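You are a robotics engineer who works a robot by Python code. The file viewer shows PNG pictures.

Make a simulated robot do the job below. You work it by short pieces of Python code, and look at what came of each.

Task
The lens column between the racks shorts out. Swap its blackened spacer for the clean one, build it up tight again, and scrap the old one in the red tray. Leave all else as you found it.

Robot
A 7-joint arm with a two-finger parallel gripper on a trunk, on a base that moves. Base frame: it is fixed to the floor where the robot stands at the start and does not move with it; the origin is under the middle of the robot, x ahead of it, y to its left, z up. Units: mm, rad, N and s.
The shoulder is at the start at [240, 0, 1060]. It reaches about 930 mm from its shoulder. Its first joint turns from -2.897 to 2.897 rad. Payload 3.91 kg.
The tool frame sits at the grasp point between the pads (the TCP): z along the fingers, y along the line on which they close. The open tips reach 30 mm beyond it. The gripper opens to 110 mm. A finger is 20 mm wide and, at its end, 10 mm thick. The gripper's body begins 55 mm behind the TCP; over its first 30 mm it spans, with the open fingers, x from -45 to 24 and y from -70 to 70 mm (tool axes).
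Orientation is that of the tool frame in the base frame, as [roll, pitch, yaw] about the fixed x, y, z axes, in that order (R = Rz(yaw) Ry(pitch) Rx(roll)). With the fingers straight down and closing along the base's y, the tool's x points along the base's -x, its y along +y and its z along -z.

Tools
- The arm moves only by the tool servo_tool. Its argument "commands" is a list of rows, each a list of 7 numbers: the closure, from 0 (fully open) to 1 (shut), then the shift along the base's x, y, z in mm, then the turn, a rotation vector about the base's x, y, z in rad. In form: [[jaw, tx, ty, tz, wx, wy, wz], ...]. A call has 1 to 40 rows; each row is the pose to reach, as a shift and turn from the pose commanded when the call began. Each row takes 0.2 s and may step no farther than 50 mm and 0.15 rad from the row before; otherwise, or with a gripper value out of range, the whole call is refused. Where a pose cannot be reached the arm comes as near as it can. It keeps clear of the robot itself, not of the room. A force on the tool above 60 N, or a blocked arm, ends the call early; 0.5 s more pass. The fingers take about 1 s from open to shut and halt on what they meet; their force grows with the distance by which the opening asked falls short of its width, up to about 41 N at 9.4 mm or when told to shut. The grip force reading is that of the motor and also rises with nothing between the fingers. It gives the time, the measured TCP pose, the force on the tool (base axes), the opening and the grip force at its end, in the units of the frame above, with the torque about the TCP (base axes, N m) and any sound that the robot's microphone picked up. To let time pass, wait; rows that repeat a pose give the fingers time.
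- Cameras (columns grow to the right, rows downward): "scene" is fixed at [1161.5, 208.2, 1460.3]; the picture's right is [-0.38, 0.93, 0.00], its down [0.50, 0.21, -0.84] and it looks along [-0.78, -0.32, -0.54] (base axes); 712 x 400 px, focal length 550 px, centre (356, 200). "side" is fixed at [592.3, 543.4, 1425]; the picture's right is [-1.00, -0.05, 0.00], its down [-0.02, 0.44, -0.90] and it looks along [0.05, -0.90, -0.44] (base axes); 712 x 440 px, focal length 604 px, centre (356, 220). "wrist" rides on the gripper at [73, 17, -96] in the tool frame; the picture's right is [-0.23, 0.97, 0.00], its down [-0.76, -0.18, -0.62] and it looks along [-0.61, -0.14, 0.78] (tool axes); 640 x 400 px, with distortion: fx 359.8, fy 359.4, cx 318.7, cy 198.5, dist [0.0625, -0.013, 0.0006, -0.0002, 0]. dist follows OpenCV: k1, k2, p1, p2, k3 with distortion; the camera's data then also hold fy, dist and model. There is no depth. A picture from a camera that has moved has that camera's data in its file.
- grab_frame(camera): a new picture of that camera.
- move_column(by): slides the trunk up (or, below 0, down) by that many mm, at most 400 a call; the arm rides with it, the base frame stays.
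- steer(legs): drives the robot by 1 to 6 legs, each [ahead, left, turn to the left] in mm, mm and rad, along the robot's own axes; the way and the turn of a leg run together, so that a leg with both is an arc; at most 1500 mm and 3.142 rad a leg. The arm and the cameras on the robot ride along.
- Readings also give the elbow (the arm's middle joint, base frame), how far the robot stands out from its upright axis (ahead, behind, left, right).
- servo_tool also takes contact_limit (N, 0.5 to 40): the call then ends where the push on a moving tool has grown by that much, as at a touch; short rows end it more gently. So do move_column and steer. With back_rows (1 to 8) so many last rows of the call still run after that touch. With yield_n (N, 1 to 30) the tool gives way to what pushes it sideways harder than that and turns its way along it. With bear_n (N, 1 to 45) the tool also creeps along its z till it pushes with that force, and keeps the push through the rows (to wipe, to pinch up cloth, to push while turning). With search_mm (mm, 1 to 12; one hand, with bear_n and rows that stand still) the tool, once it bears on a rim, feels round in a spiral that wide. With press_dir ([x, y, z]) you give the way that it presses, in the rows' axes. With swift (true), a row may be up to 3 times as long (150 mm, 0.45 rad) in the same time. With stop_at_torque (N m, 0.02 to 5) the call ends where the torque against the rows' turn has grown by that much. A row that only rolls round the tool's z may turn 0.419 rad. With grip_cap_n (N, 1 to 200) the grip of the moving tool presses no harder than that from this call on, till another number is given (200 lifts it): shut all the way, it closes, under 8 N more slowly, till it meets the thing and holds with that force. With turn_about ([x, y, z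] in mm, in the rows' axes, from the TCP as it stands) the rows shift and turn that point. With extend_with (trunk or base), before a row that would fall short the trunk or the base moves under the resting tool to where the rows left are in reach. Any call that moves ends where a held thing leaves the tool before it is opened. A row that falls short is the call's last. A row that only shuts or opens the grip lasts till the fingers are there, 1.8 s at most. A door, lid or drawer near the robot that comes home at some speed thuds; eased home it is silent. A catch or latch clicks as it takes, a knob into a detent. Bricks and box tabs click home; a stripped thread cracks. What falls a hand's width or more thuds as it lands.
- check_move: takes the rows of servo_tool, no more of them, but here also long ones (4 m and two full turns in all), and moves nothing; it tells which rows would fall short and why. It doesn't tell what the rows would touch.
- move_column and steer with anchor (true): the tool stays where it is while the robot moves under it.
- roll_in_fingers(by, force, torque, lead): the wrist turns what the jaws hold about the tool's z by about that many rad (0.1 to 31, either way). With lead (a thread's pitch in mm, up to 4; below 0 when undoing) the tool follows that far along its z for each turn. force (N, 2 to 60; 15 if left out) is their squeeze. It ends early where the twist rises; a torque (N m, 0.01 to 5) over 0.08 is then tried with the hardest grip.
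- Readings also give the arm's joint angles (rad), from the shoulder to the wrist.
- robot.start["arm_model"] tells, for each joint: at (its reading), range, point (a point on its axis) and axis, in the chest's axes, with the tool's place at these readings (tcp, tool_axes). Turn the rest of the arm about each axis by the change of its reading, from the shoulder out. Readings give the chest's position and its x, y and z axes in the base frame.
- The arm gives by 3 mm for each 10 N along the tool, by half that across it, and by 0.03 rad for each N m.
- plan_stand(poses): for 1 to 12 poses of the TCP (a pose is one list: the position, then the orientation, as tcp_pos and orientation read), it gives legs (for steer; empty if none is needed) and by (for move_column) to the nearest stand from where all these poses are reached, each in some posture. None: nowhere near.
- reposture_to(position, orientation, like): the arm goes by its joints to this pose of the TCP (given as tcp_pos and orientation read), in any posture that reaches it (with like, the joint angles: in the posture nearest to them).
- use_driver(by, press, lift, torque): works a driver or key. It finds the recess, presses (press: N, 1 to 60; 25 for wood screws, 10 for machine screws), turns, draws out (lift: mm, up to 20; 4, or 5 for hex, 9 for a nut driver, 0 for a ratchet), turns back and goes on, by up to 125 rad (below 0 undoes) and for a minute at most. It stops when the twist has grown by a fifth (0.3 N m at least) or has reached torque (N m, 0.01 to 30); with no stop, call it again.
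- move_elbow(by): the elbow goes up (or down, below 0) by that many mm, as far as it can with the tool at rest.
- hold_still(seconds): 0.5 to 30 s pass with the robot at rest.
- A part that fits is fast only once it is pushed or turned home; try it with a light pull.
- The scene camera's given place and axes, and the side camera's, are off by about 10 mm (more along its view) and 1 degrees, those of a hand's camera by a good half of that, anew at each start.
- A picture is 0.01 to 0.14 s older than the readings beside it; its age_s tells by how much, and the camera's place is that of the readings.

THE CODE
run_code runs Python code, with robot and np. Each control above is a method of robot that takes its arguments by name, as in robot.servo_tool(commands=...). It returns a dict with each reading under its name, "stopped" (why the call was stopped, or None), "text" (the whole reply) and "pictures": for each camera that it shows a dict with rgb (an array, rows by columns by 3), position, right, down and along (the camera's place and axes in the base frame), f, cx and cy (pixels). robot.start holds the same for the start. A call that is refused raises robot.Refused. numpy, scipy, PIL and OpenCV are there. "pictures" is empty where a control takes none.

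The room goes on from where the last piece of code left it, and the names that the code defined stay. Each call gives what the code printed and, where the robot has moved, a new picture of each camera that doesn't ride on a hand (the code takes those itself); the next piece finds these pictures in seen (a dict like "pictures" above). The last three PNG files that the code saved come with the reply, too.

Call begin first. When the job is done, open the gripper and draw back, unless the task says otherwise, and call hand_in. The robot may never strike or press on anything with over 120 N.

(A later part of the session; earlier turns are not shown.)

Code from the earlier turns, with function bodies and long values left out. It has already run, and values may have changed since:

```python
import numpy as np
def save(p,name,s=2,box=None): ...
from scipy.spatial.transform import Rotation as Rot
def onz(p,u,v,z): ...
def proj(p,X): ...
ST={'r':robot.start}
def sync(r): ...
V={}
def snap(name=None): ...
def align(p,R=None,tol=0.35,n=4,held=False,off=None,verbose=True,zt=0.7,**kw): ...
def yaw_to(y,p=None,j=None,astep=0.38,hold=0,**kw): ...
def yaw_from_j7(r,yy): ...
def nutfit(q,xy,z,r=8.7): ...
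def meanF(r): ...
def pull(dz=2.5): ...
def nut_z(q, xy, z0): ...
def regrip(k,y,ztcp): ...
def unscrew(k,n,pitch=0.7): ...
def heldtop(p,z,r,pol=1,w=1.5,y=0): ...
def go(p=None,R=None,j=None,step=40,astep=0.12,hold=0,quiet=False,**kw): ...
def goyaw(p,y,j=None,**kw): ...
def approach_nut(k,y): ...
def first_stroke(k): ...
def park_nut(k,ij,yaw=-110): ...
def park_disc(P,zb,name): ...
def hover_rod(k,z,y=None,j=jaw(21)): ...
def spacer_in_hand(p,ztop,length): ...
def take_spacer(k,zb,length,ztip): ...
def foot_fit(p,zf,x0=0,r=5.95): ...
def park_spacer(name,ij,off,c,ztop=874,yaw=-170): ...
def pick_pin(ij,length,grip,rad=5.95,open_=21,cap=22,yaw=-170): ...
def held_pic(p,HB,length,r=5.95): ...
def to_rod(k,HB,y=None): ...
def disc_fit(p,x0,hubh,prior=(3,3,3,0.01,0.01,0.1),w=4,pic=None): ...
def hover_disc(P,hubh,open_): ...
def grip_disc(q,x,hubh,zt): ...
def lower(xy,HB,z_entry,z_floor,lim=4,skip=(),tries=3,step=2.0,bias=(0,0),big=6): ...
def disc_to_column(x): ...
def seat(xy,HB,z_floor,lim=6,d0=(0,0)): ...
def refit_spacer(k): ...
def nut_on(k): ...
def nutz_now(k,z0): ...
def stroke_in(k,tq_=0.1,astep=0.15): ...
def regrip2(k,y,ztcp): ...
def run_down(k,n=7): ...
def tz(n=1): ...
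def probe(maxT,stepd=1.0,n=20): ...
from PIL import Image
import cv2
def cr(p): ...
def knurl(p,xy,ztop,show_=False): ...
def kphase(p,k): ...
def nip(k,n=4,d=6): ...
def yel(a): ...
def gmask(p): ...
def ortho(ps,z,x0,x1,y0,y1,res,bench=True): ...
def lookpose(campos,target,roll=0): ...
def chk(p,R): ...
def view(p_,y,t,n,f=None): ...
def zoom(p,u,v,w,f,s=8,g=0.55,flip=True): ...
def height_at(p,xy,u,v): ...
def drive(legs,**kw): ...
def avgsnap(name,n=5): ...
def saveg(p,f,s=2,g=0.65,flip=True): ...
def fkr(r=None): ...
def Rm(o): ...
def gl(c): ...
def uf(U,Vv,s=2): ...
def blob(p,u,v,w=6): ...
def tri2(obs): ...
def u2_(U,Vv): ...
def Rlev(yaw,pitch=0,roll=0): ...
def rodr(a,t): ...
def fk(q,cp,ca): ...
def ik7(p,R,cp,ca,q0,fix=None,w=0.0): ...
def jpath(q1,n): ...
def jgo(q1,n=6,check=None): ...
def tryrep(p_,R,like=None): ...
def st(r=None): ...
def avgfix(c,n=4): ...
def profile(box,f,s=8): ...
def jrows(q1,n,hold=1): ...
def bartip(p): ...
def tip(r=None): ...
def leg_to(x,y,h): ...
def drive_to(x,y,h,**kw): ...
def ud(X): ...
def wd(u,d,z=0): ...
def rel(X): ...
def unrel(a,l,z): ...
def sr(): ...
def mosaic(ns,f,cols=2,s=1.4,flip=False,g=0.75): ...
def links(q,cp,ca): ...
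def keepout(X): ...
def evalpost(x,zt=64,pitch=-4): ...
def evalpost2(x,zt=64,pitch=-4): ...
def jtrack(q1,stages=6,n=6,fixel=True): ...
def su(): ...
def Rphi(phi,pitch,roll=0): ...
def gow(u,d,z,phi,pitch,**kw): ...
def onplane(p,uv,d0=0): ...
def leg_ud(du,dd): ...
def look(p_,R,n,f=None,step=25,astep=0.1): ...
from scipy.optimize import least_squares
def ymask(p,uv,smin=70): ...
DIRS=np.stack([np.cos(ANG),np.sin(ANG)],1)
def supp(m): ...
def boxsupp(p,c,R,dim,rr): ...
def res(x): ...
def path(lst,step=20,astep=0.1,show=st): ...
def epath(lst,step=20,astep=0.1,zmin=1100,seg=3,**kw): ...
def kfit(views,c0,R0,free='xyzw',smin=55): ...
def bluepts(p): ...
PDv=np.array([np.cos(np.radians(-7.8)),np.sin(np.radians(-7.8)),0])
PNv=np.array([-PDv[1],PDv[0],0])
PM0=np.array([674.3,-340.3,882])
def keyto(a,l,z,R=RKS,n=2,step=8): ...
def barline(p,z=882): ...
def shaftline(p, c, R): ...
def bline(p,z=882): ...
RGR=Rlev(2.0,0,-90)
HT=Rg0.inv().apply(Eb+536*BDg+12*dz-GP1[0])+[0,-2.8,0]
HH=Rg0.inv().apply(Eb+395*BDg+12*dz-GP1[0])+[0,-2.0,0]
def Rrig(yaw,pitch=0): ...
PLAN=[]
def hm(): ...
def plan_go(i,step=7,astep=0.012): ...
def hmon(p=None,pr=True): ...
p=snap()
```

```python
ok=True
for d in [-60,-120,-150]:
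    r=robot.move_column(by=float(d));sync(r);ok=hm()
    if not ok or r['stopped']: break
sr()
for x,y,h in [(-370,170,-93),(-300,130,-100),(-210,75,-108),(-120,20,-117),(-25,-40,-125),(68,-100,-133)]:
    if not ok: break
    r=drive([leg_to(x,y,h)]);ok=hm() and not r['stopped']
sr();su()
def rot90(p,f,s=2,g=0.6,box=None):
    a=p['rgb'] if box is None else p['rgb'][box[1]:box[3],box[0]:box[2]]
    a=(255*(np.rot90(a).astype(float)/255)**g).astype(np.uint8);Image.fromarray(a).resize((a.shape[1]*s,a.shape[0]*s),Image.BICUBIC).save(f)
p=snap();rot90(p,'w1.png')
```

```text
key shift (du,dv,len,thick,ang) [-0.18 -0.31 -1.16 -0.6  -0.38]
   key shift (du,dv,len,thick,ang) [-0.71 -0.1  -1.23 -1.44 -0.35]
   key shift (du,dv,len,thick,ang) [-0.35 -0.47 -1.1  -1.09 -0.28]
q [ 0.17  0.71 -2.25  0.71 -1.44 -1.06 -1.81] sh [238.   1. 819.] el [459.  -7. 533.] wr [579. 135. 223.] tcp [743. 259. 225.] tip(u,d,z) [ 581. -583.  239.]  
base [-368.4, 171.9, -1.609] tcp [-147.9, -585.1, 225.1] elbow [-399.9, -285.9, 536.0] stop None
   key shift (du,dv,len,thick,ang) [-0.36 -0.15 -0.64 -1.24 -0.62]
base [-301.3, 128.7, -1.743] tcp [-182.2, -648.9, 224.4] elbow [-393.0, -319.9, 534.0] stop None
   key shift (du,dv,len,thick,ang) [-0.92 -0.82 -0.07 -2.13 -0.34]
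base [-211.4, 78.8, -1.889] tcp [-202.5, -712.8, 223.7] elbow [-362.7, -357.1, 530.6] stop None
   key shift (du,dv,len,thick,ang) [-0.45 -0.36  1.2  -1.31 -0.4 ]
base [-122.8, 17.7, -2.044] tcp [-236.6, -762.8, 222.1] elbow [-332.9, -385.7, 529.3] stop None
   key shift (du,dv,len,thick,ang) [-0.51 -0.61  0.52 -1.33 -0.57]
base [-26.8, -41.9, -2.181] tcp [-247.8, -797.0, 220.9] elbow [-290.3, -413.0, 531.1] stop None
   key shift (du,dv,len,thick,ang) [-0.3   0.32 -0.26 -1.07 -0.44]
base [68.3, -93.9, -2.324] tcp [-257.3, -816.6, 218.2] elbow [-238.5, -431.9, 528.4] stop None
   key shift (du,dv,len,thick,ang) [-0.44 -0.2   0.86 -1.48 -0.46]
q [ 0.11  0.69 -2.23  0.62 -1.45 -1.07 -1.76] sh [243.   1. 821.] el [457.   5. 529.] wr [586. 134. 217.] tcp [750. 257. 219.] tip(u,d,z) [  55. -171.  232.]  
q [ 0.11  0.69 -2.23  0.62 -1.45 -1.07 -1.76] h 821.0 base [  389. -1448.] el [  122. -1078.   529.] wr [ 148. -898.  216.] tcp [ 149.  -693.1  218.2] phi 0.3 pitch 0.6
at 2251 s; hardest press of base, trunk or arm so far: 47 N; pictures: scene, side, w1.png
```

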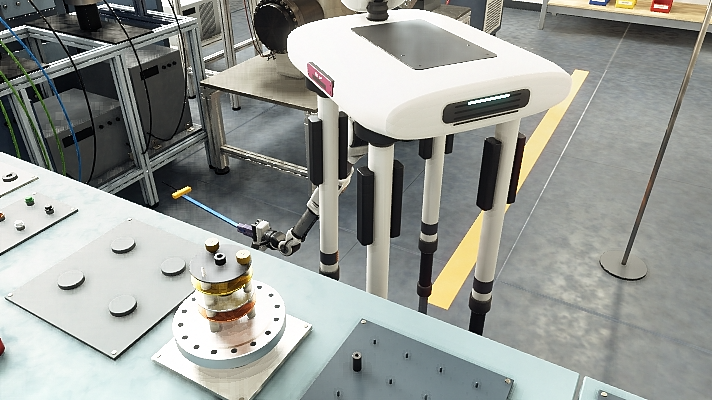

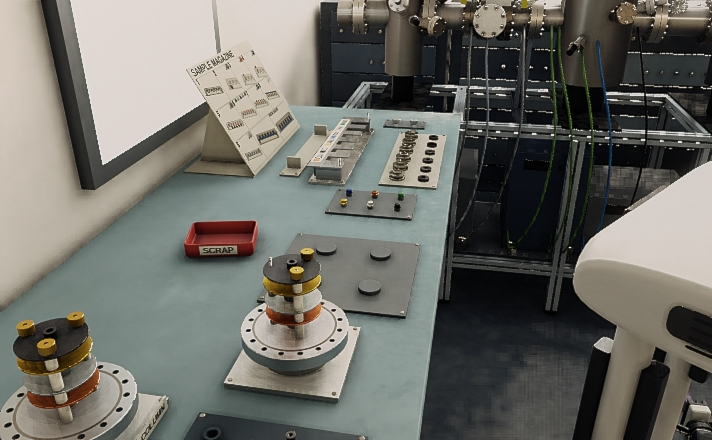

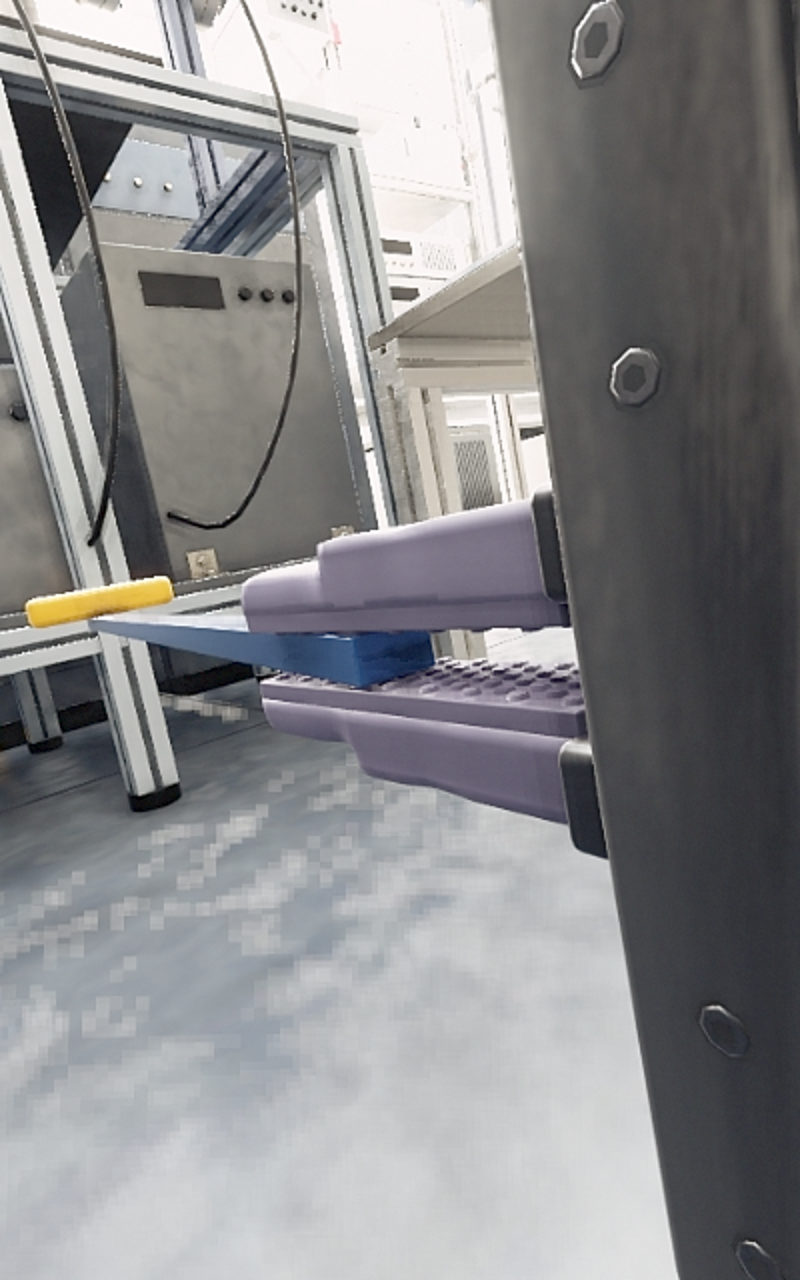

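```python
def gowr(u,d,z,phi,pitch,step=6,astep=0.012,hold=2,**kw):
    R=Rrig(-96.6+phi,pitch);p_=wd(u,d,z)+R.apply([0,0,205])
    if not chk(p_,R): return None
    r=go(p_,R,step=step,astep=astep,hold=hold,quiet=True,**kw);su();print('   tip',ud(tip()).round(1));return r
w=ud(unrel(579,135,821-597))
r=gowr(w[0],w[1],w[2],0,0.5);hm()
r=robot.move_column(by=float(722-ST['r']['chest position'][2]));sync(r);su();hm()
```

```text
q [ 0.19  0.71 -2.25  0.74 -1.66 -1.02 -1.74] h 817.9 base [  390. -1448.] el [  104. -1084.   531.] wr [ 153. -902.  224.] tcp [ 191.4 -700.2  226.6] phi 10.8 pitch 0.8  
   tip [ 193.6 -169.8  242.2]
   key shift (du,dv,len,thick,ang) [-0.76  0.11  0.9  -0.57 -0.42]
q [ 0.2   0.71 -2.25  0.75 -1.66 -1.02 -1.74] h 722.6 base [  390. -1448.] el [  101. -1086.   436.] wr [ 153. -902.  128.] tcp [ 191.7 -700.8  129.8] phi 10.8 pitch 0.6  
   key shift (du,dv,len,thick,ang) [-0.56  0.29  2.03 -0.55 -0.23]
at 2257 s; hardest press of base, trunk or arm so far: 47 N; pictures: scene, side
```

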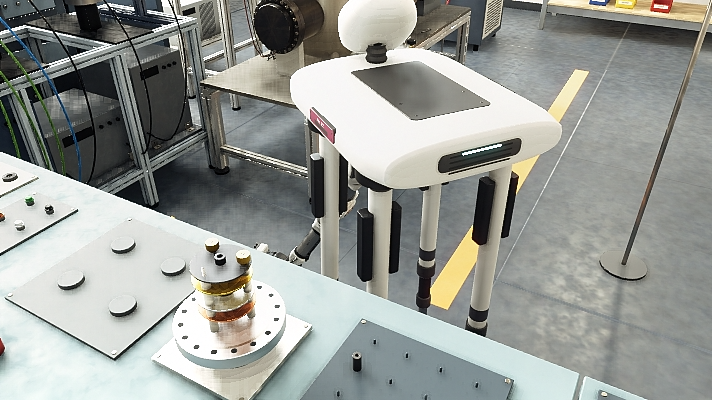

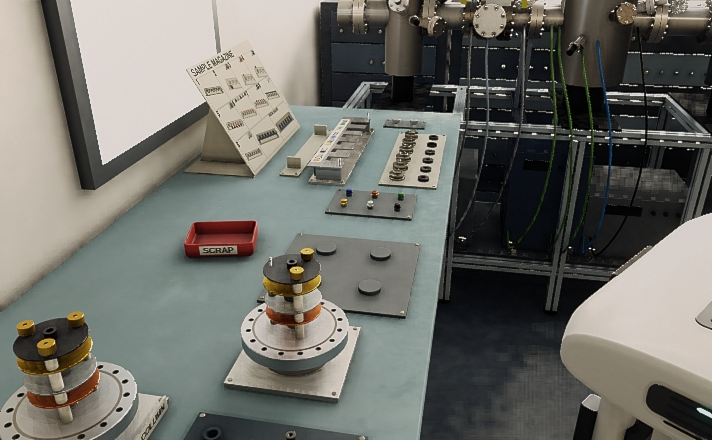

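```python
p=V['kb9'];a=p['rgb'].astype(int)
S=[]
for v in range(2,74,4):
    row=a[v,285:330].sum(1);bg=np.median(row);w=np.clip((bg-row)/(bg-row.min()),0,1);w[w<0.3]=0;w=np.minimum(w*2,1);S.append(onz(p,285+(w*np.arange(45)).sum()/w.sum(),v,890))
S=np.array(S);sa=(S-PM0)@PDv;sl=(S-PM0)@PNv;cs=np.polyfit(sa-211,sl,1);print('shaft at bar end',cs[1].round(2),'yaw',np.degrees(cs[0]).round(2),sa.min().round(),sa.max().round(),np.abs(np.polyval(cs,sa-211)-sl).max().round(2))
cb=barline(p);print('bar at end',np.polyval(cb,31).round(2))
c,yw,e=kfit([p],PM0+182*PDv+[0,0,8],Rot.from_euler('z',-7.8-90,degrees=True)*Rot.from_euler('x',90,degrees=True),smin=60);print('handle',(c-PM0)@PDv,(c-PM0)@PNv,c[2],yw,e)
# present handle outline, with the depth fixed
p=avgsnap('hcal',4);r=ST['r'];Rc=Rm(r['orientation']);t=np.array(r['tcp_pos'])
def hfit(p,x0=(0,0,0),pr=True):
    a=p['rgb'][:110,300:380].astype(float);y=((a[...,0]+a[...,1])/2-a[...,2])/(a[...,:2].max(2)+8)*(a[...,0]>1.08*a[...,1])*(a[...,1]>0.5*a[...,0])
    Y=cv2.resize((a[...,0]-a[...,2]).astype(np.float32),None,fx=4,fy=4,interpolation=cv2.INTER_LINEAR);m0=cv2.resize((y>0.3).astype(np.uint8),None,fx=4,fy=4,interpolation=cv2.INTER_NEAREST)
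    thr=0.45*np.median(Y[m0>0]);m=((Y>thr)&(cv2.dilate(m0,np.ones((5,5)))>0)).astype(np.uint8);m=cv2.morphologyEx(m,cv2.MORPH_OPEN,np.ones((9,9),np.uint8));n,lab,stats,cen=cv2.connectedComponentsWithStats(m);i=1+np.argmax(stats[1:,4]);v,u=np.nonzero(lab==i)
    s=(np.stack([300+(u+.5)/4-.5,(v+.5)/4-.5],1)@DIRS.T).max(0)
    Rc=Rm(p['ori']);t=p['tcp'];B=Rc*RGR.inv()*Rot.from_euler('z',-8.85,degrees=True)
    f=lambda x:boxsupp(p,t+Rc.apply(HH)+B.apply([x[2],x[0],x[1]]),B*Rot.from_euler('z',90,degrees=True)*Rot.from_euler('x',90,degrees=True),(84,16,22),4.5)-s
    o=least_squares(f,list(x0))
    if pr: print('handle offset left %.2f up %.2f fwd %.1f  res %.2f'%(*o.x,np.abs(o.fun).mean()))
    return o.x
hfit(p);hfit(V['gr2'])
```

```text
shaft at bar end -5.32 yaw -0.01 212.0 252.0 0.24
bar l(180) -3.81 yaw -0.68 width 14.47 end 211.1
bar at end -4.18
handle 181.0326030384724 -5.582708761423653 891.3 0.1 0.45
handle offset left -1.77 up -0.53 fwd -5.0  res 0.20
handle offset left 0.97 up 3.52 fwd -11.3  res 0.22
at 2257 s; hardest press of base, trunk or arm so far: 47 N; pictures: none, as the robot has not moved
```

```python
s=seen['side'];A_=onz(s,167,254.5,890);B_=onz(s,239.5,262,890);C_=onz(s,466,292,880);print(A_,B_,C_,np.linalg.norm(A_-B_),np.linalg.norm((A_-C_)[:2]))
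HT=HT+[0,-0.7,0]
r=gowr(153,-902,110,-1,-5.5);hm()
p=snap();rot90(p,'w1.png')
```

```text
[ 986.9 -396.4  890. ] [ 849.3 -376.6  890. ] [ 456.2 -315.4  880. ] 139.0172651148051 536.8458717360134
q [ 0.06  0.68 -2.26  0.56 -1.57 -0.97 -1.64] h 722.4 base [  390. -1448.] el [  134. -1076.   428.] wr [ 153. -903.  110.] tcp [ 187.6 -701.6   90.6] phi 9.8 pitch -5.4  
   tip [ 181.1 -172.7   47.9]
   key shift (du,dv,len,thick,ang) [-0.37  0.03  2.12 -1.2  -0.37]
at 2260 s; hardest press of base, trunk or arm so far: 47 N; pictures: scene, side, w1.png
```

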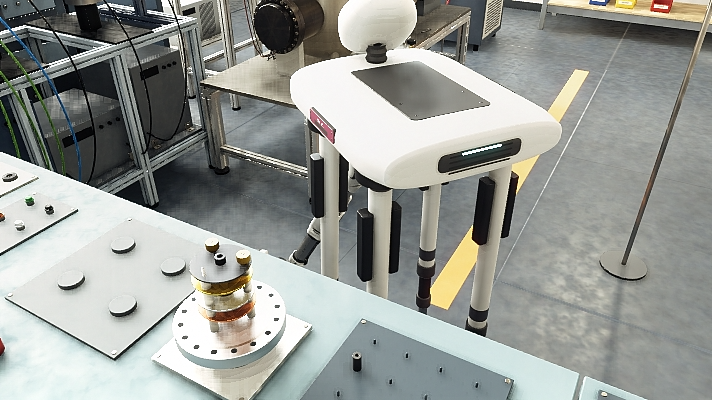

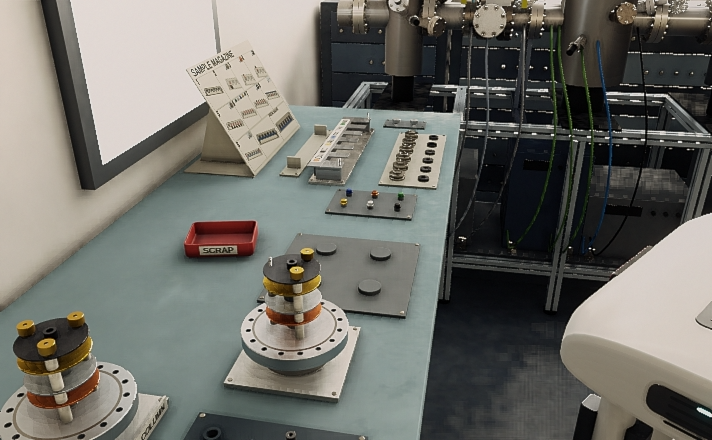

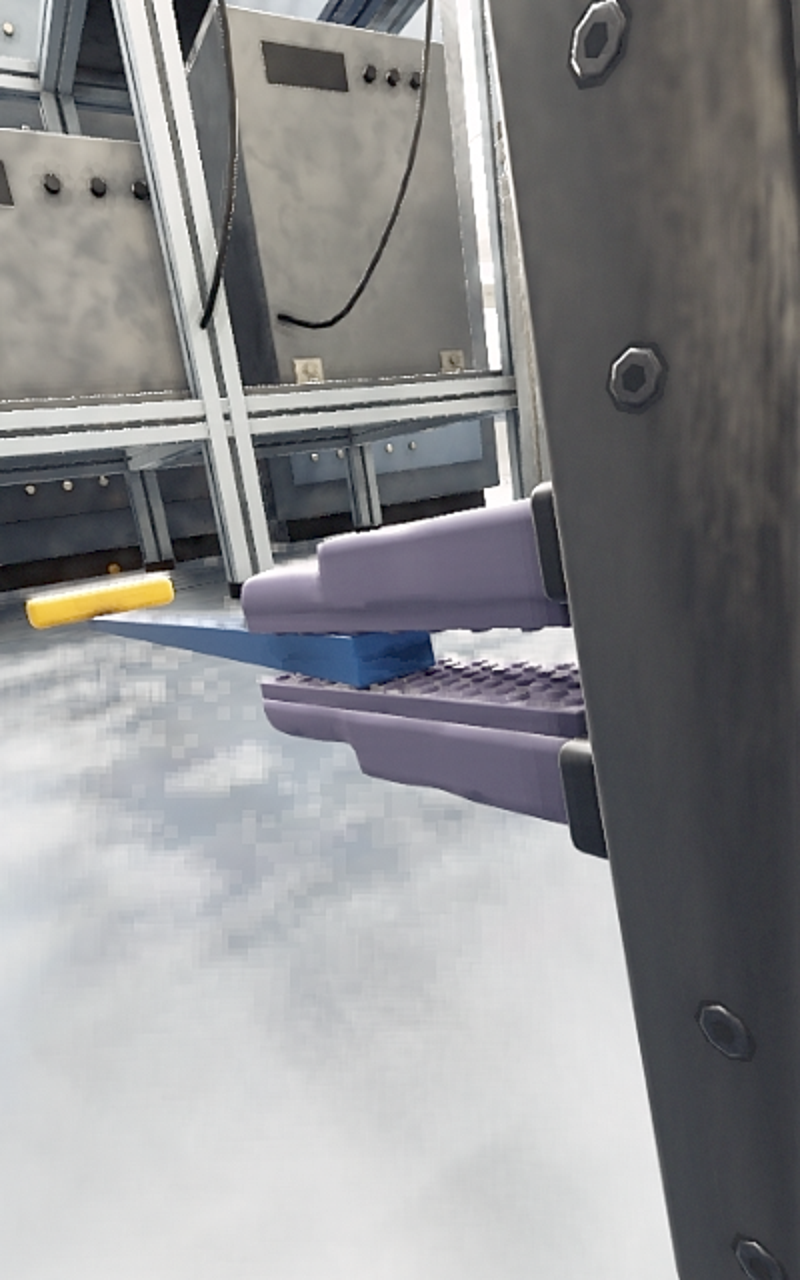

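```python
V['in0']=avgsnap('in0',3)
def inn(du,dd,**kw):
    r=drive([leg_ud(du,dd)],**kw);su();print('   tip',ud(tip()).round(1));return hm() and not r['stopped']
ok=inn(0,225) and inn(0,225)
p=avgsnap('in1',4)
def overlay(p,f,box=(240,0,440,200),s=5,g=0.55,extra=()):
    a=(255*(p['rgb'][box[1]:box[3],box[0]:box[2]].astype(float)/255)**g).astype(np.uint8);a=np.array(Image.fromarray(a).resize((a.shape[1]*s,a.shape[0]*s),Image.BICUBIC))
    for X,c in extra:
        uv=(proj(p,X)-box[:2]+.5)*s;cv2.drawMarker(a,(int(uv[0]),int(uv[1])),c,cv2.MARKER_CROSS,9,1)
    Image.fromarray(np.rot90(a).copy()).save(f)
MK=[(wd(0,0,0),(255,0,0)),(wd(0,0,180),(255,0,0)),(wd(0,550,20),(0,255,0)),(wd(0,550,180),(0,255,0)),(wd(31,676,9),(255,0,255))]
overlay(p,'w1.png',(260,0,480,240),extra=MK+[(tip(),(0,255,255))])
```

```text
base [47.4, -318.2, -2.326] tcp [-243.9, -1033.1, 89.6] elbow [-249.4, -657.2, 423.0] stop None
q [ 0.03  0.67 -2.26  0.53 -1.57 -0.98 -1.62] h 722.0 base [  394. -1223.] el [ 140. -852.  425.] wr [ 153. -681.  109.] tcp [ 187.2 -479.6   89.6] phi 9.7 pitch -5.4  
   tip [179.7  49.4  47.4]
   key shift (du,dv,len,thick,ang) [-0.41  0.13  2.6  -0.3  -0.7 ]
base [18.6, -544.1, -2.333] tcp [-271.9, -1259.8, 86.2] elbow [-267.6, -882.9, 420.8] stop None
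q [ 0.01  0.66 -2.25  0.5  -1.57 -0.98 -1.6 ] h 722.1 base [ 392. -996.] el [ 146. -626.  424.] wr [ 152. -452.  106.] tcp [ 185.5 -251.2   86.2] phi 9.5 pitch -5.4  
   tip [176.9 277.8  44. ]
   key shift (du,dv,len,thick,ang) [0.48 0.83 0.49 2.53 0.07]
at 2264 s; hardest press of base, trunk or arm so far: 47 N; pictures: scene, side, w1.png
```

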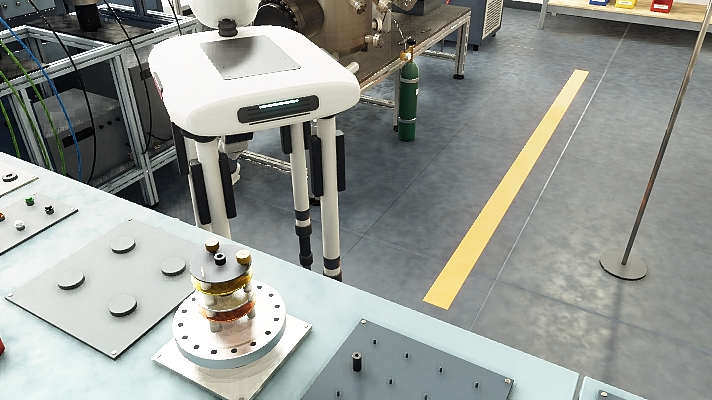

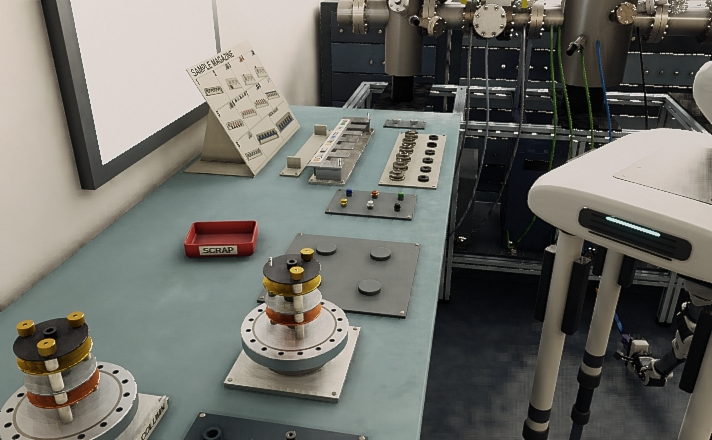

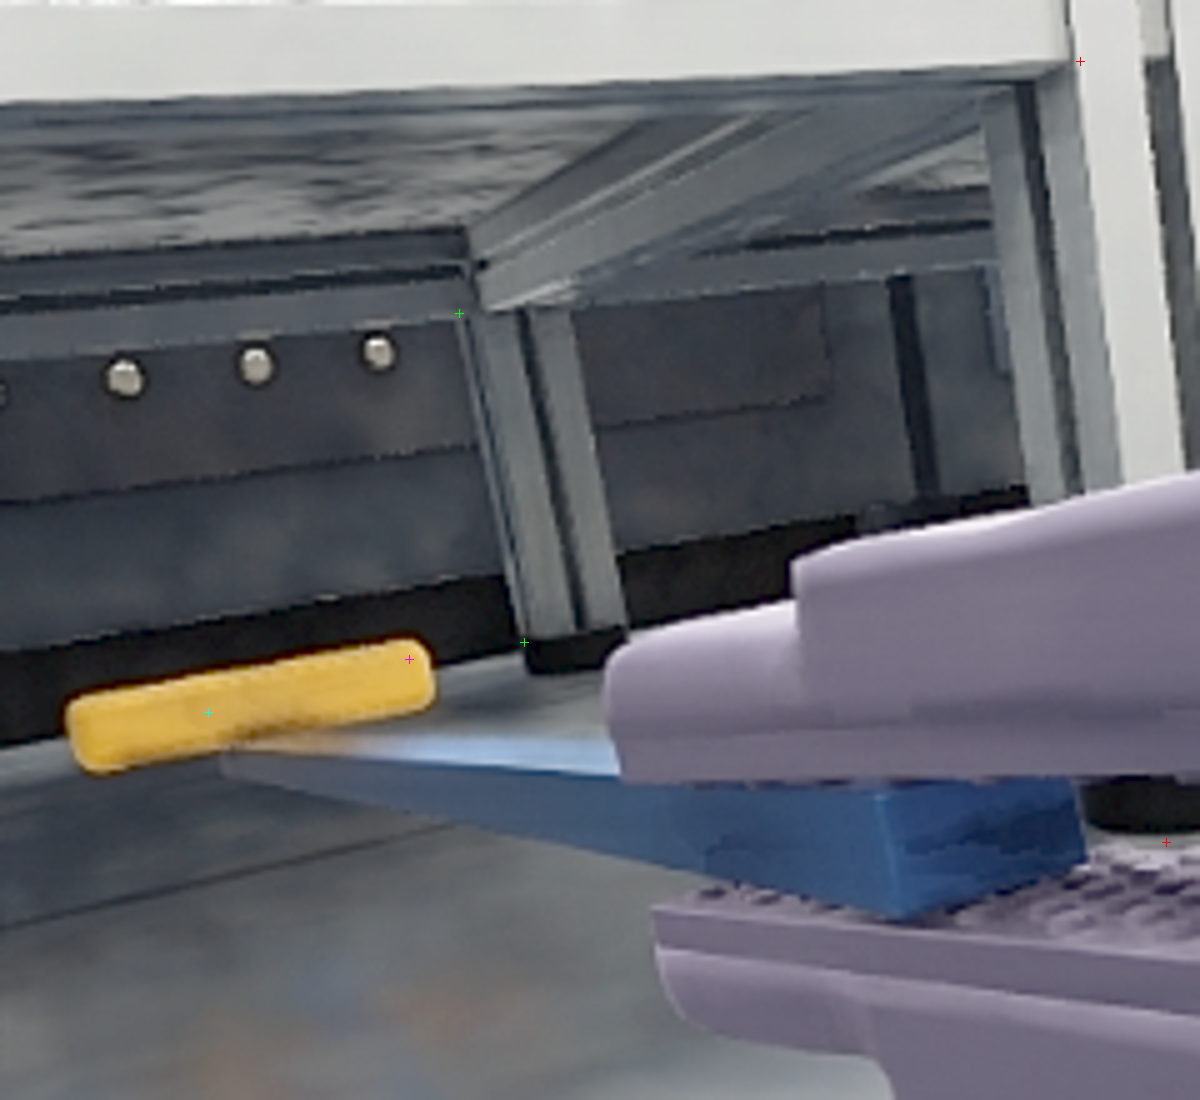

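```python
r=robot.move_column(by=-8.);sync(r)
w=ud(unrel(579,135,0))
r=gowr(w[0],w[1],114,-6,-2.5);hm();p=avgsnap('in2',6);overlay(p,'a1.png',(260,0,420,200),extra=MK+[(tip(),(0,255,255))])
ok=inn(70,150)
w=ud(unrel(579,135,0));r=gowr(w[0],w[1],114,-13,-2.5);hm();p=avgsnap('in3',6);overlay(p,'a2.png',(260,0,420,200),extra=MK+[(tip(),(0,255,255))])
```

```text
STOP: stopped in row 3: the arm was blocked (upper arm on the robot's body); F [-1.3, 0.1, -1.7] None open 7.9
q [-0.03  0.65 -2.24  0.44 -1.56 -0.98 -1.56] h 722.5 base [ 393. -991.] el [ 155. -623.  423.] wr [ 148. -446.  107.] tcp [ 180.4 -244.6   87.3] phi 9.1 pitch -5.5 stopped in row 3: the arm was blocked (upper arm on the robot's body); the commanded pose is now the measured one 
   tip [165.8 284.3  45.4]
   key shift (du,dv,len,thick,ang) [ 0.75  0.85  1.58  2.11 -0.19]
base [19.6, -549.3, -2.328] tcp [-279.4, -1268.1, 86.1] elbow [-257.8, -890.4, 422.7] stop stopped in leg 1: the robot was blocked (base on the other arm, ahead, 0.50 m up); the commanded pose is now the measured one
q [-0.04  0.65 -2.23  0.42 -1.56 -0.96 -1.55] h 722.4 base [ 393. -990.] el [ 158. -621.  423.] wr [ 147. -443.  108.] tcp [ 179.  -242.1   86.1] phi 9.1 pitch -6.1 stopped in leg 1: the robot was blocked (base on the other arm, ahead, 0.50 m up); the commanded pose is now the measured one 
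   tip [164.5 286.3  38.9]
   key shift (du,dv,len,thick,ang) [ 0.73  0.94  0.82  2.04 -0.27]
STOP: stopped in row 2: the arm was blocked (upper arm on the robot's body); F [-1.0, -0.3, -2.0] None open 7.9
q [-0.05  0.65 -2.23  0.41 -1.56 -0.96 -1.54] h 722.5 base [ 393. -990.] el [ 159. -620.  423.] wr [ 146. -441.  109.] tcp [ 178.1 -239.9   85.7] phi 9.1 pitch -6.4 stopped in row 2: the arm was blocked (upper arm on the robot's body); the commanded pose is now the measured one 
   tip [164.1 288.2  34.9]
   key shift (du,dv,len,thick,ang) [ 0.91  1.18  1.46  2.47 -1.03]
at 2269 s; hardest press of base, trunk or arm so far: 59 N; pictures: scene, side, a1.png, a2.png
```

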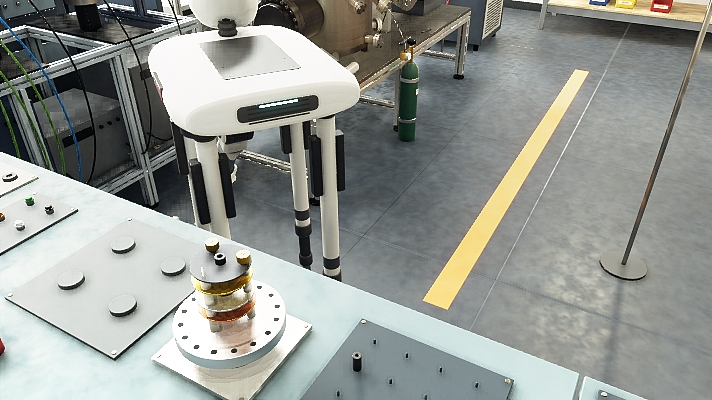

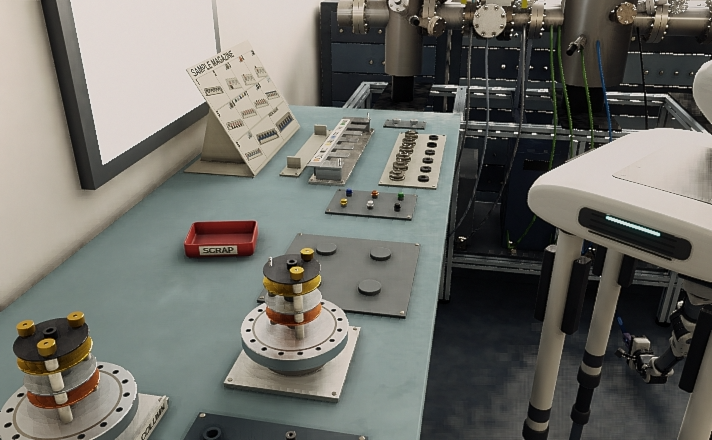

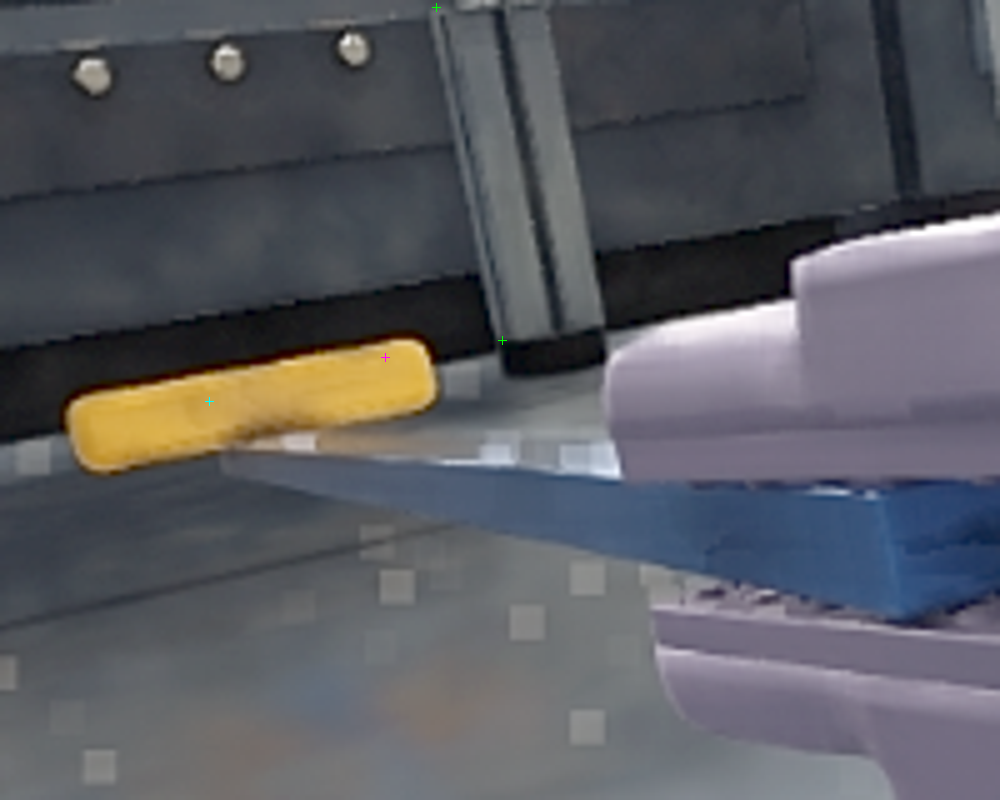

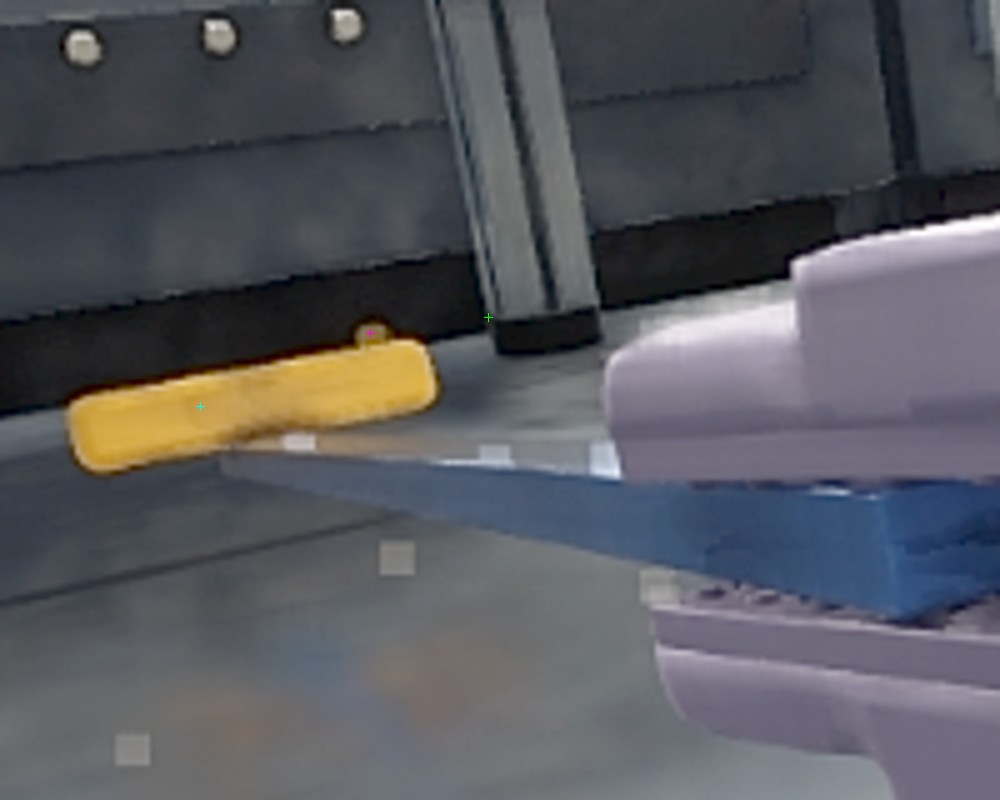

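```python
class Halt(Exception): pass
def clr(P=None):
    if P is None: P=fkr()[0]
    a,b=rel(P[1]),rel(P[3]);s=np.linspace(0,1,60)[:,None];X=a+(b-a)*s;rr=np.hypot(X[:,0],X[:,1])
    return np.hypot(np.maximum(rr-340,0),np.maximum(X[:,2]-500,0)).min()
print('clearance at contact %.1f'%clr())
r=robot.move_column(by=25.);sync(r);su();print('clearance %.1f'%clr(),r['stopped']);hm()
print(r['text'])
```

```text
clearance at contact 38.8
q [-0.06  0.65 -2.23  0.4  -1.56 -0.96 -1.53] h 722.6 base [ 393. -990.] el [ 160. -619.  423.] wr [ 145. -439.  109.] tcp [ 176.8 -237.9   85.8] phi 9.0 pitch -6.5 the arm was blocked (base on the other arm, ahead, 0.50 m up); the commanded pose is now the measured one 
clearance 38.8 the arm was blocked (base on the other arm, ahead, 0.50 m up); the commanded pose is now the measured one
   key shift (du,dv,len,thick,ang) [ 1.24  1.26  1.94  3.24 -1.54]
clock: 2269.8
tcp_pos: [-282.0, -1272.0, 85.8]
orientation: [1.685, -0.015, 0.041]
contact_force: [-0.3, -0.7, -1.4]
ft_torque: [0.48, -0.09, 0.05]
opening: 7.9
gripper_force: 40.7
joint angles: [-0.059, 0.653, -2.229, 0.401, -1.559, -0.955, -1.529]
elbow: [-253.1, -892.5, 424.4]
the upper arm leant on something, up to 48 N
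trunk travel left (down, up): [-237.0, 445.0]
robot x, y, heading: [19.7, -549.3, -2.328]
stands out: [762.0, 340.0, 340.0, 340.0]
chest position: [-77.7, -646.4, 722.6]
chest axes: [[-0.6871, -0.7265, -0.0002], [0.7265, -0.6871, 0.0], [-0.0001, -0.0001, 1.0]]
hardest press of base, trunk or arm so far: 59 N
stops so far: 9
stopped: the arm was blocked (base on the other arm, ahead, 0.50 m up); the commanded pose is now the measured one
at 2270 s; hardest press of base, trunk or arm so far: 59 N; pictures: scene, side
```

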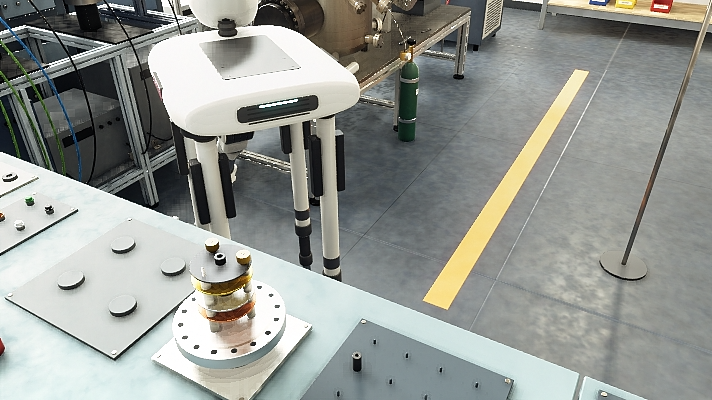

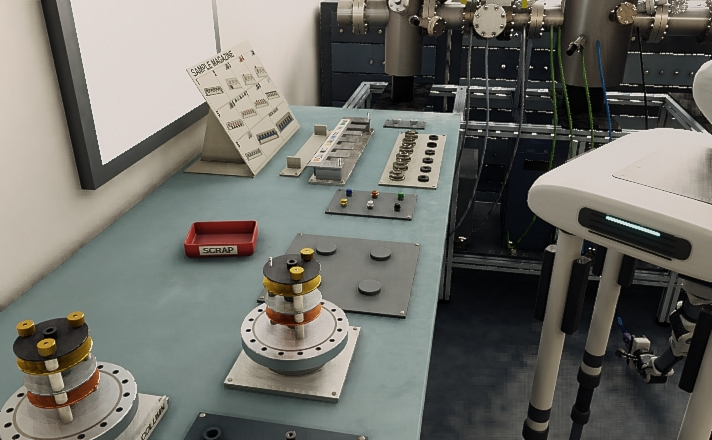

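```python
out=np.array([np.cos(r['robot x, y, heading'][2]),np.sin(r['robot x, y, heading'][2]),0])
v=np.array([0,0,30.])+6*out
rows=[[1.0,*(v*0.7),0,0,0],[1.0,*v,0,0,0],[1.0,*v,0,0,0],[1.0,*v,0,0,0]];rows=[[float(x) for x in w] for w in rows]
print(robot.check_move(commands=rows)['text'])
q,e,P=ik7(np.array(fkr()[2])+v,Rot.from_matrix(fkr()[3]),r['chest position'],r['chest axes'],np.array(r['joint angles']),w=5.);print(q.round(2),e,clr(P))
r=robot.servo_tool(commands=rows);sync(r);su();print('clearance %.1f'%clr());print(r['text']);hm()
```

```text
every row is in reach
[ 0.16  0.76 -2.29  0.73 -1.53 -0.91 -1.72] 0.24087378906885695 65.81385870742551
q [-0.07  0.65 -2.23  0.39 -1.56 -0.95 -1.52] h 722.6 base [ 393. -990.] el [ 162. -619.  424.] wr [ 145. -439.  109.] tcp [ 176.9 -237.5   84.4] phi 9.0 pitch -7.0 stopped in row 1: the arm was blocked (upper arm on the robot's body); the commanded pose is now the measured one 
clearance 38.7
clock: 2270.7
tcp_pos: [-282.0, -1272.4, 84.4]
orientation: [1.693, -0.016, 0.043]
contact_force: [0.0, 0.0, -2.6]
ft_torque: [0.51, -0.05, -0.02]
opening: 7.9
gripper_force: 41.0
joint angles: [-0.066, 0.653, -2.227, 0.393, -1.557, -0.946, -1.522]
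elbow: [-256.4, -893.2, 421.4]
joints allow a turn about the tool's z of: [4.538, -1.396]
the upper arm leant on something, up to 45 N
trunk travel left (down, up): [-237.0, 445.0]
robot x, y, heading: [19.6, -549.3, -2.328]
stands out: [763.0, 340.0, 340.0, 340.0]
chest position: [-77.7, -646.3, 722.6]
chest axes: [[-0.6872, -0.7265, 0.0], [0.7265, -0.6872, -0.0002], [0.0001, -0.0001, 1.0]]
hardest press of base, trunk or arm so far: 59 N
stops so far: 10
stopped in row 1: the arm was blocked (upper arm on the robot's body); the commanded pose is now the measured one
   key shift (du,dv,len,thick,ang) [ 1.5   1.39  1.83  3.82 -1.97]
at 2271 s; hardest press of base, trunk or arm so far: 59 N; pictures: scene, side
```

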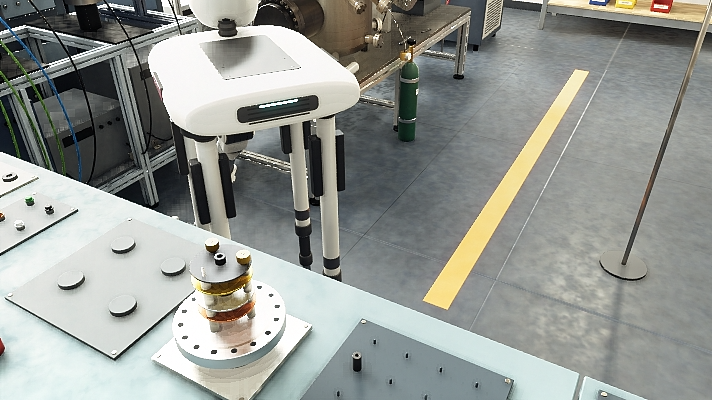

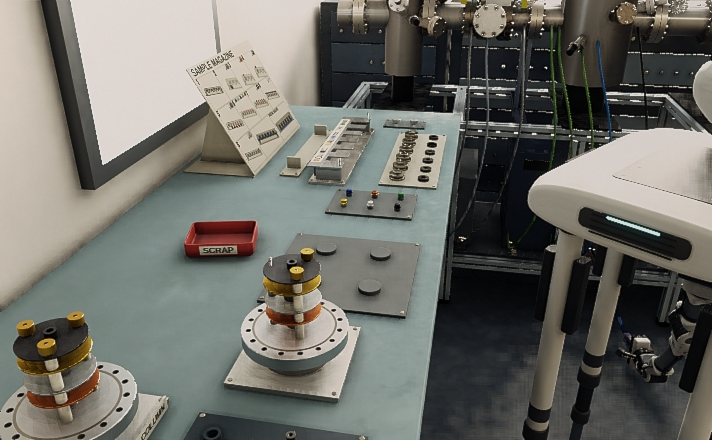

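```python
r=robot.hold_still(seconds=1.5);ST['r']=r;print(r['text']);su();print(ud(tip()).round(1))
```

```text
clock: 2271.4
tcp_pos: [-282.2, -1273.2, 83.5]
orientation: [1.696, -0.015, 0.04]
contact_force: [-0.4, 0.1, -1.5]
mean force: [0.77, -0.27, -1.76]
ft_torque: [0.46, -0.07, 0.02]
opening: 7.9
gripper_force: 41.2
joint angles: [-0.072, 0.654, -2.227, 0.387, -1.557, -0.939, -1.517]
elbow: [-253.8, -896.3, 421.8]
the upper arm leant on something, up to 45 N
trunk travel left (down, up): [-237.0, 445.0]
robot x, y, heading: [19.6, -549.3, -2.328]
stands out: [764.0, 340.0, 340.0, 340.0]
chest position: [-77.6, -646.3, 722.5]
chest axes: [[-0.6871, -0.7265, 0.0001], [0.7265, -0.6871, -0.0002], [0.0002, -0.0001, 1.0]]
hardest press of base, trunk or arm so far: 59 N
stops so far: 11
stopped: the arm was blocked (upper arm on the robot's body); the commanded pose is now the measured one
q [-0.07  0.65 -2.23  0.39 -1.56 -0.94 -1.52] h 722.5 base [ 393. -990.] el [ 163. -618.  424.] wr [ 145. -437.  110.] tcp [ 176.8 -236.7   83.5] phi 9.1 pitch -7.3 the arm was blocked (upper arm on the robot's body); the commanded pose is now the measured one 
[161.8 290.6  25.2]
at 2271 s; hardest press of base, trunk or arm so far: 59 N; pictures: scene, side
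```

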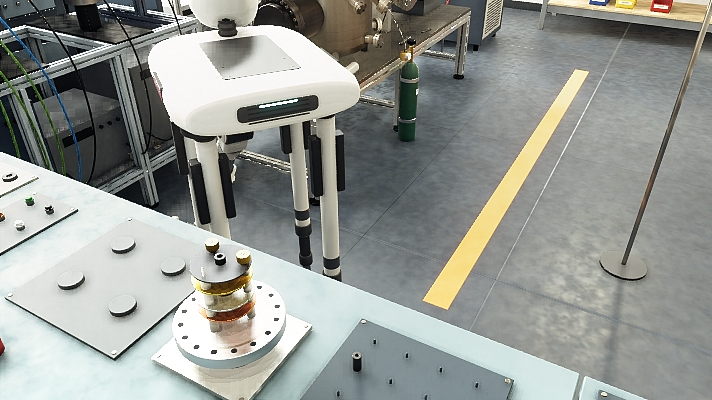

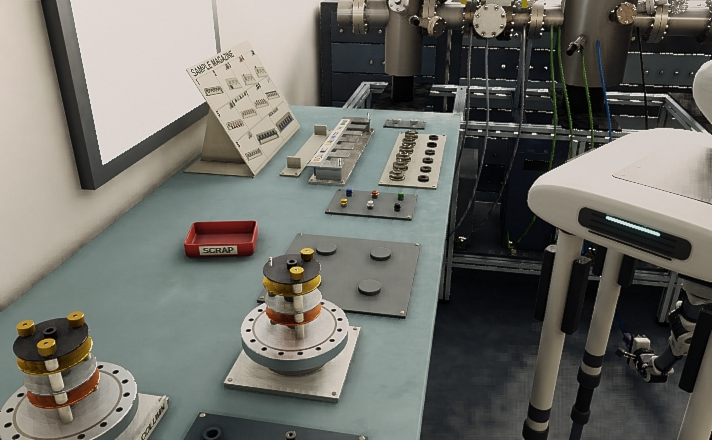

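```python
v=np.array([0,0,22.])+22*out
rows=[[1.0,*(v*0.6),0,0,0],[1.0,*v,0,0,0],[1.0,*v,0,0,0]];rows=[[float(x) for x in w] for w in rows]
print(robot.check_move(commands=rows)['text'])
q,e,P=ik7(np.array(fkr()[2])+v,Rot.from_matrix(fkr()[3]),r['chest position'],r['chest axes'],np.array(r['joint angles']),w=5.);print(q.round(2),e,clr(P))
r=robot.servo_tool(commands=rows,yield_n=25);sync(r);su();print('clearance %.1f'%clr());print(r['text']);print(ud(tip()).round(1));hm()
```

```text
every row is in reach
[ 0.03  0.73 -2.25  0.54 -1.56 -0.9  -1.58] 0.16617000271253707 58.461360071247
q [-0.09  0.65 -2.22  0.37 -1.56 -0.94 -1.5 ] h 722.7 base [ 393. -990.] el [ 165. -617.  424.] wr [ 142. -435.  112.] tcp [ 174.6 -233.8   85.3] phi 9.1 pitch -7.4 stopped in row 2: the arm was blocked (upper arm on the robot's body); the commanded pose is now the measured one 
clearance 38.6
clock: 2272.1
tcp_pos: [-284.7, -1275.8, 85.3]
orientation: [1.696, -0.015, 0.038]
contact_force: [0.1, 0.5, -1.9]
ft_torque: [0.46, -0.11, 0.0]
opening: 7.9
gripper_force: 40.8
joint angles: [-0.086, 0.654, -2.225, 0.367, -1.557, -0.937, -1.499]
elbow: [-249.1, -897.2, 424.1]
joints allow a turn about the tool's z of: [4.538, -1.571]
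the upper arm leant on something, up to 53 N
trunk travel left (down, up): [-237.0, 445.0]
robot x, y, heading: [19.6, -549.3, -2.328]
stands out: [768.0, 340.0, 340.0, 340.0]
chest position: [-77.7, -646.3, 722.7]
chest axes: [[-0.6871, -0.7265, -0.0001], [0.7265, -0.6871, 0.0], [-0.0001, 0.0, 1.0]]
hardest press of base, trunk or arm so far: 59 N
stops so far: 12
stopped in row 2: the arm was blocked (upper arm on the robot's body); the commanded pose is now the measured one
[158.6 293.4  27. ]
   key shift (du,dv,len,thick,ang) [ 0.9   1.52  0.19  2.11 -0.1 ]
at 2273 s; hardest press of base, trunk or arm so far: 59 N; pictures: scene, side
```

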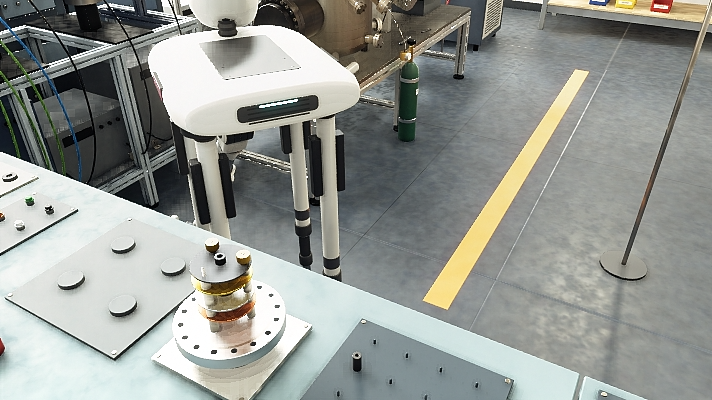

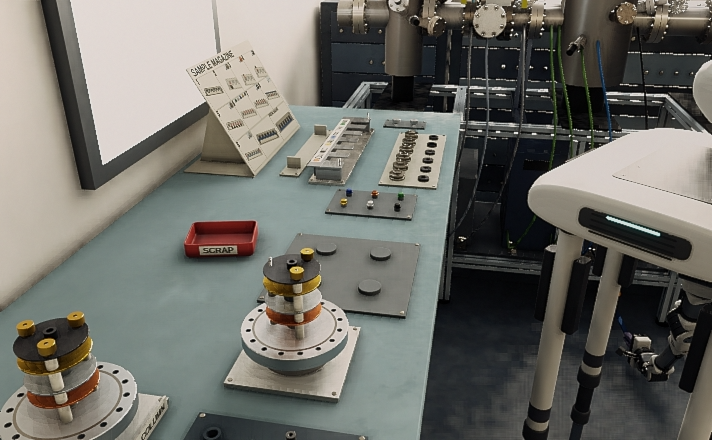

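```python
v=np.array([0,0,46.])+17*out
rows=[[1.0,*v,0,0,0],[1.0,*v,0,0,0]];rows=[[float(x) for x in w] for w in rows]
print(robot.check_move(commands=rows)['text'])
r=robot.servo_tool(commands=rows,yield_n=25);sync(r);su();print('clearance %.1f'%clr());print(r['text']);print(ud(tip()).round(1));hm()
```

```text
every row is in reach
q [ 0.19  0.81 -2.27  0.79 -1.54 -0.85 -1.74] h 722.6 base [ 393. -990.] el [  85. -619.  457.] wr [ 131. -421.  157.] tcp [ 163.1 -220.5  130.3] phi 9.1 pitch -7.5  
clearance 75.9
clock: 2273.6
tcp_pos: [-297.6, -1287.7, 130.3]
orientation: [1.703, -0.018, 0.041]
contact_force: [0.6, -1.0, -1.4]
ft_torque: [0.51, -0.1, 0.03]
opening: 7.9
gripper_force: 41.5
joint angles: [0.192, 0.808, -2.269, 0.792, -1.541, -0.846, -1.738]
elbow: [-331.0, -885.4, 457.0]
joints allow a turn about the tool's z of: [4.712, -1.222]
the upper arm leant on something, up to 45 N
trunk travel left (down, up): [-237.0, 445.0]
robot x, y, heading: [19.6, -549.3, -2.328]
stands out: [785.0, 340.0, 340.0, 340.0]
chest position: [-77.7, -646.3, 722.6]
chest axes: [[-0.6872, -0.7265, -0.0002], [0.7265, -0.6872, -0.0001], [-0.0001, -0.0002, 1.0]]
hardest press of base, trunk or arm so far: 59 N
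stops so far: 12
[148.9 306.3  68.1]
   key shift (du,dv,len,thick,ang) [ 1.53  3.32 -1.35  1.28 -0.5 ]
at 2274 s; hardest press of base, trunk or arm so far: 59 N; pictures: scene, side
```

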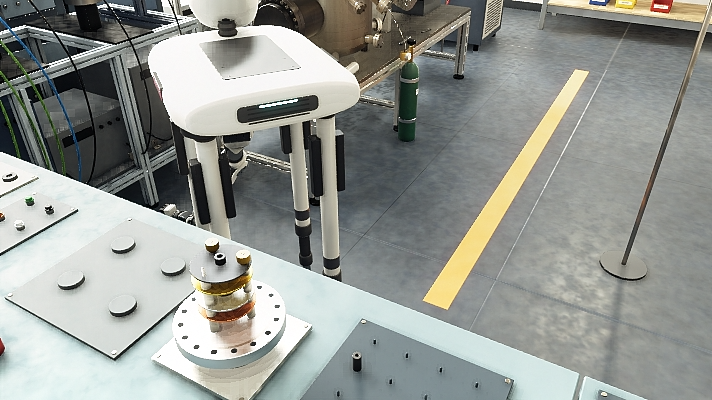

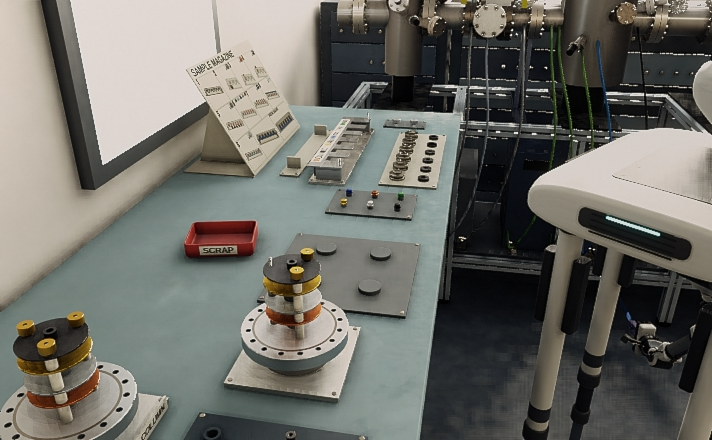

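```python
p=avgsnap('hcal2',5);hfit(p);hfit(V['hcal']);hfit(V['in1'])
def crop90(p,box,s,g=0.55):
    a=(255*(p['rgb'][box[1]:box[3],box[0]:box[2]].astype(float)/255)**g).astype(np.uint8);return np.rot90(np.array(Image.fromarray(a).resize((a.shape[1]*s,a.shape[0]*s),Image.BICUBIC)))
Image.fromarray(np.concatenate([crop90(V[k],(290,0,375,230),6) for k in['in1','hcal2']],0)).save('a1.png')
```

```text
handle offset left -3.97 up -0.01 fwd -1.6  res 0.26
handle offset left -1.77 up -0.53 fwd -5.0  res 0.20
handle offset left 0.86 up 0.70 fwd -11.4  res 0.34
at 2274 s; hardest press of base, trunk or arm so far: 59 N; pictures: a1.png
```

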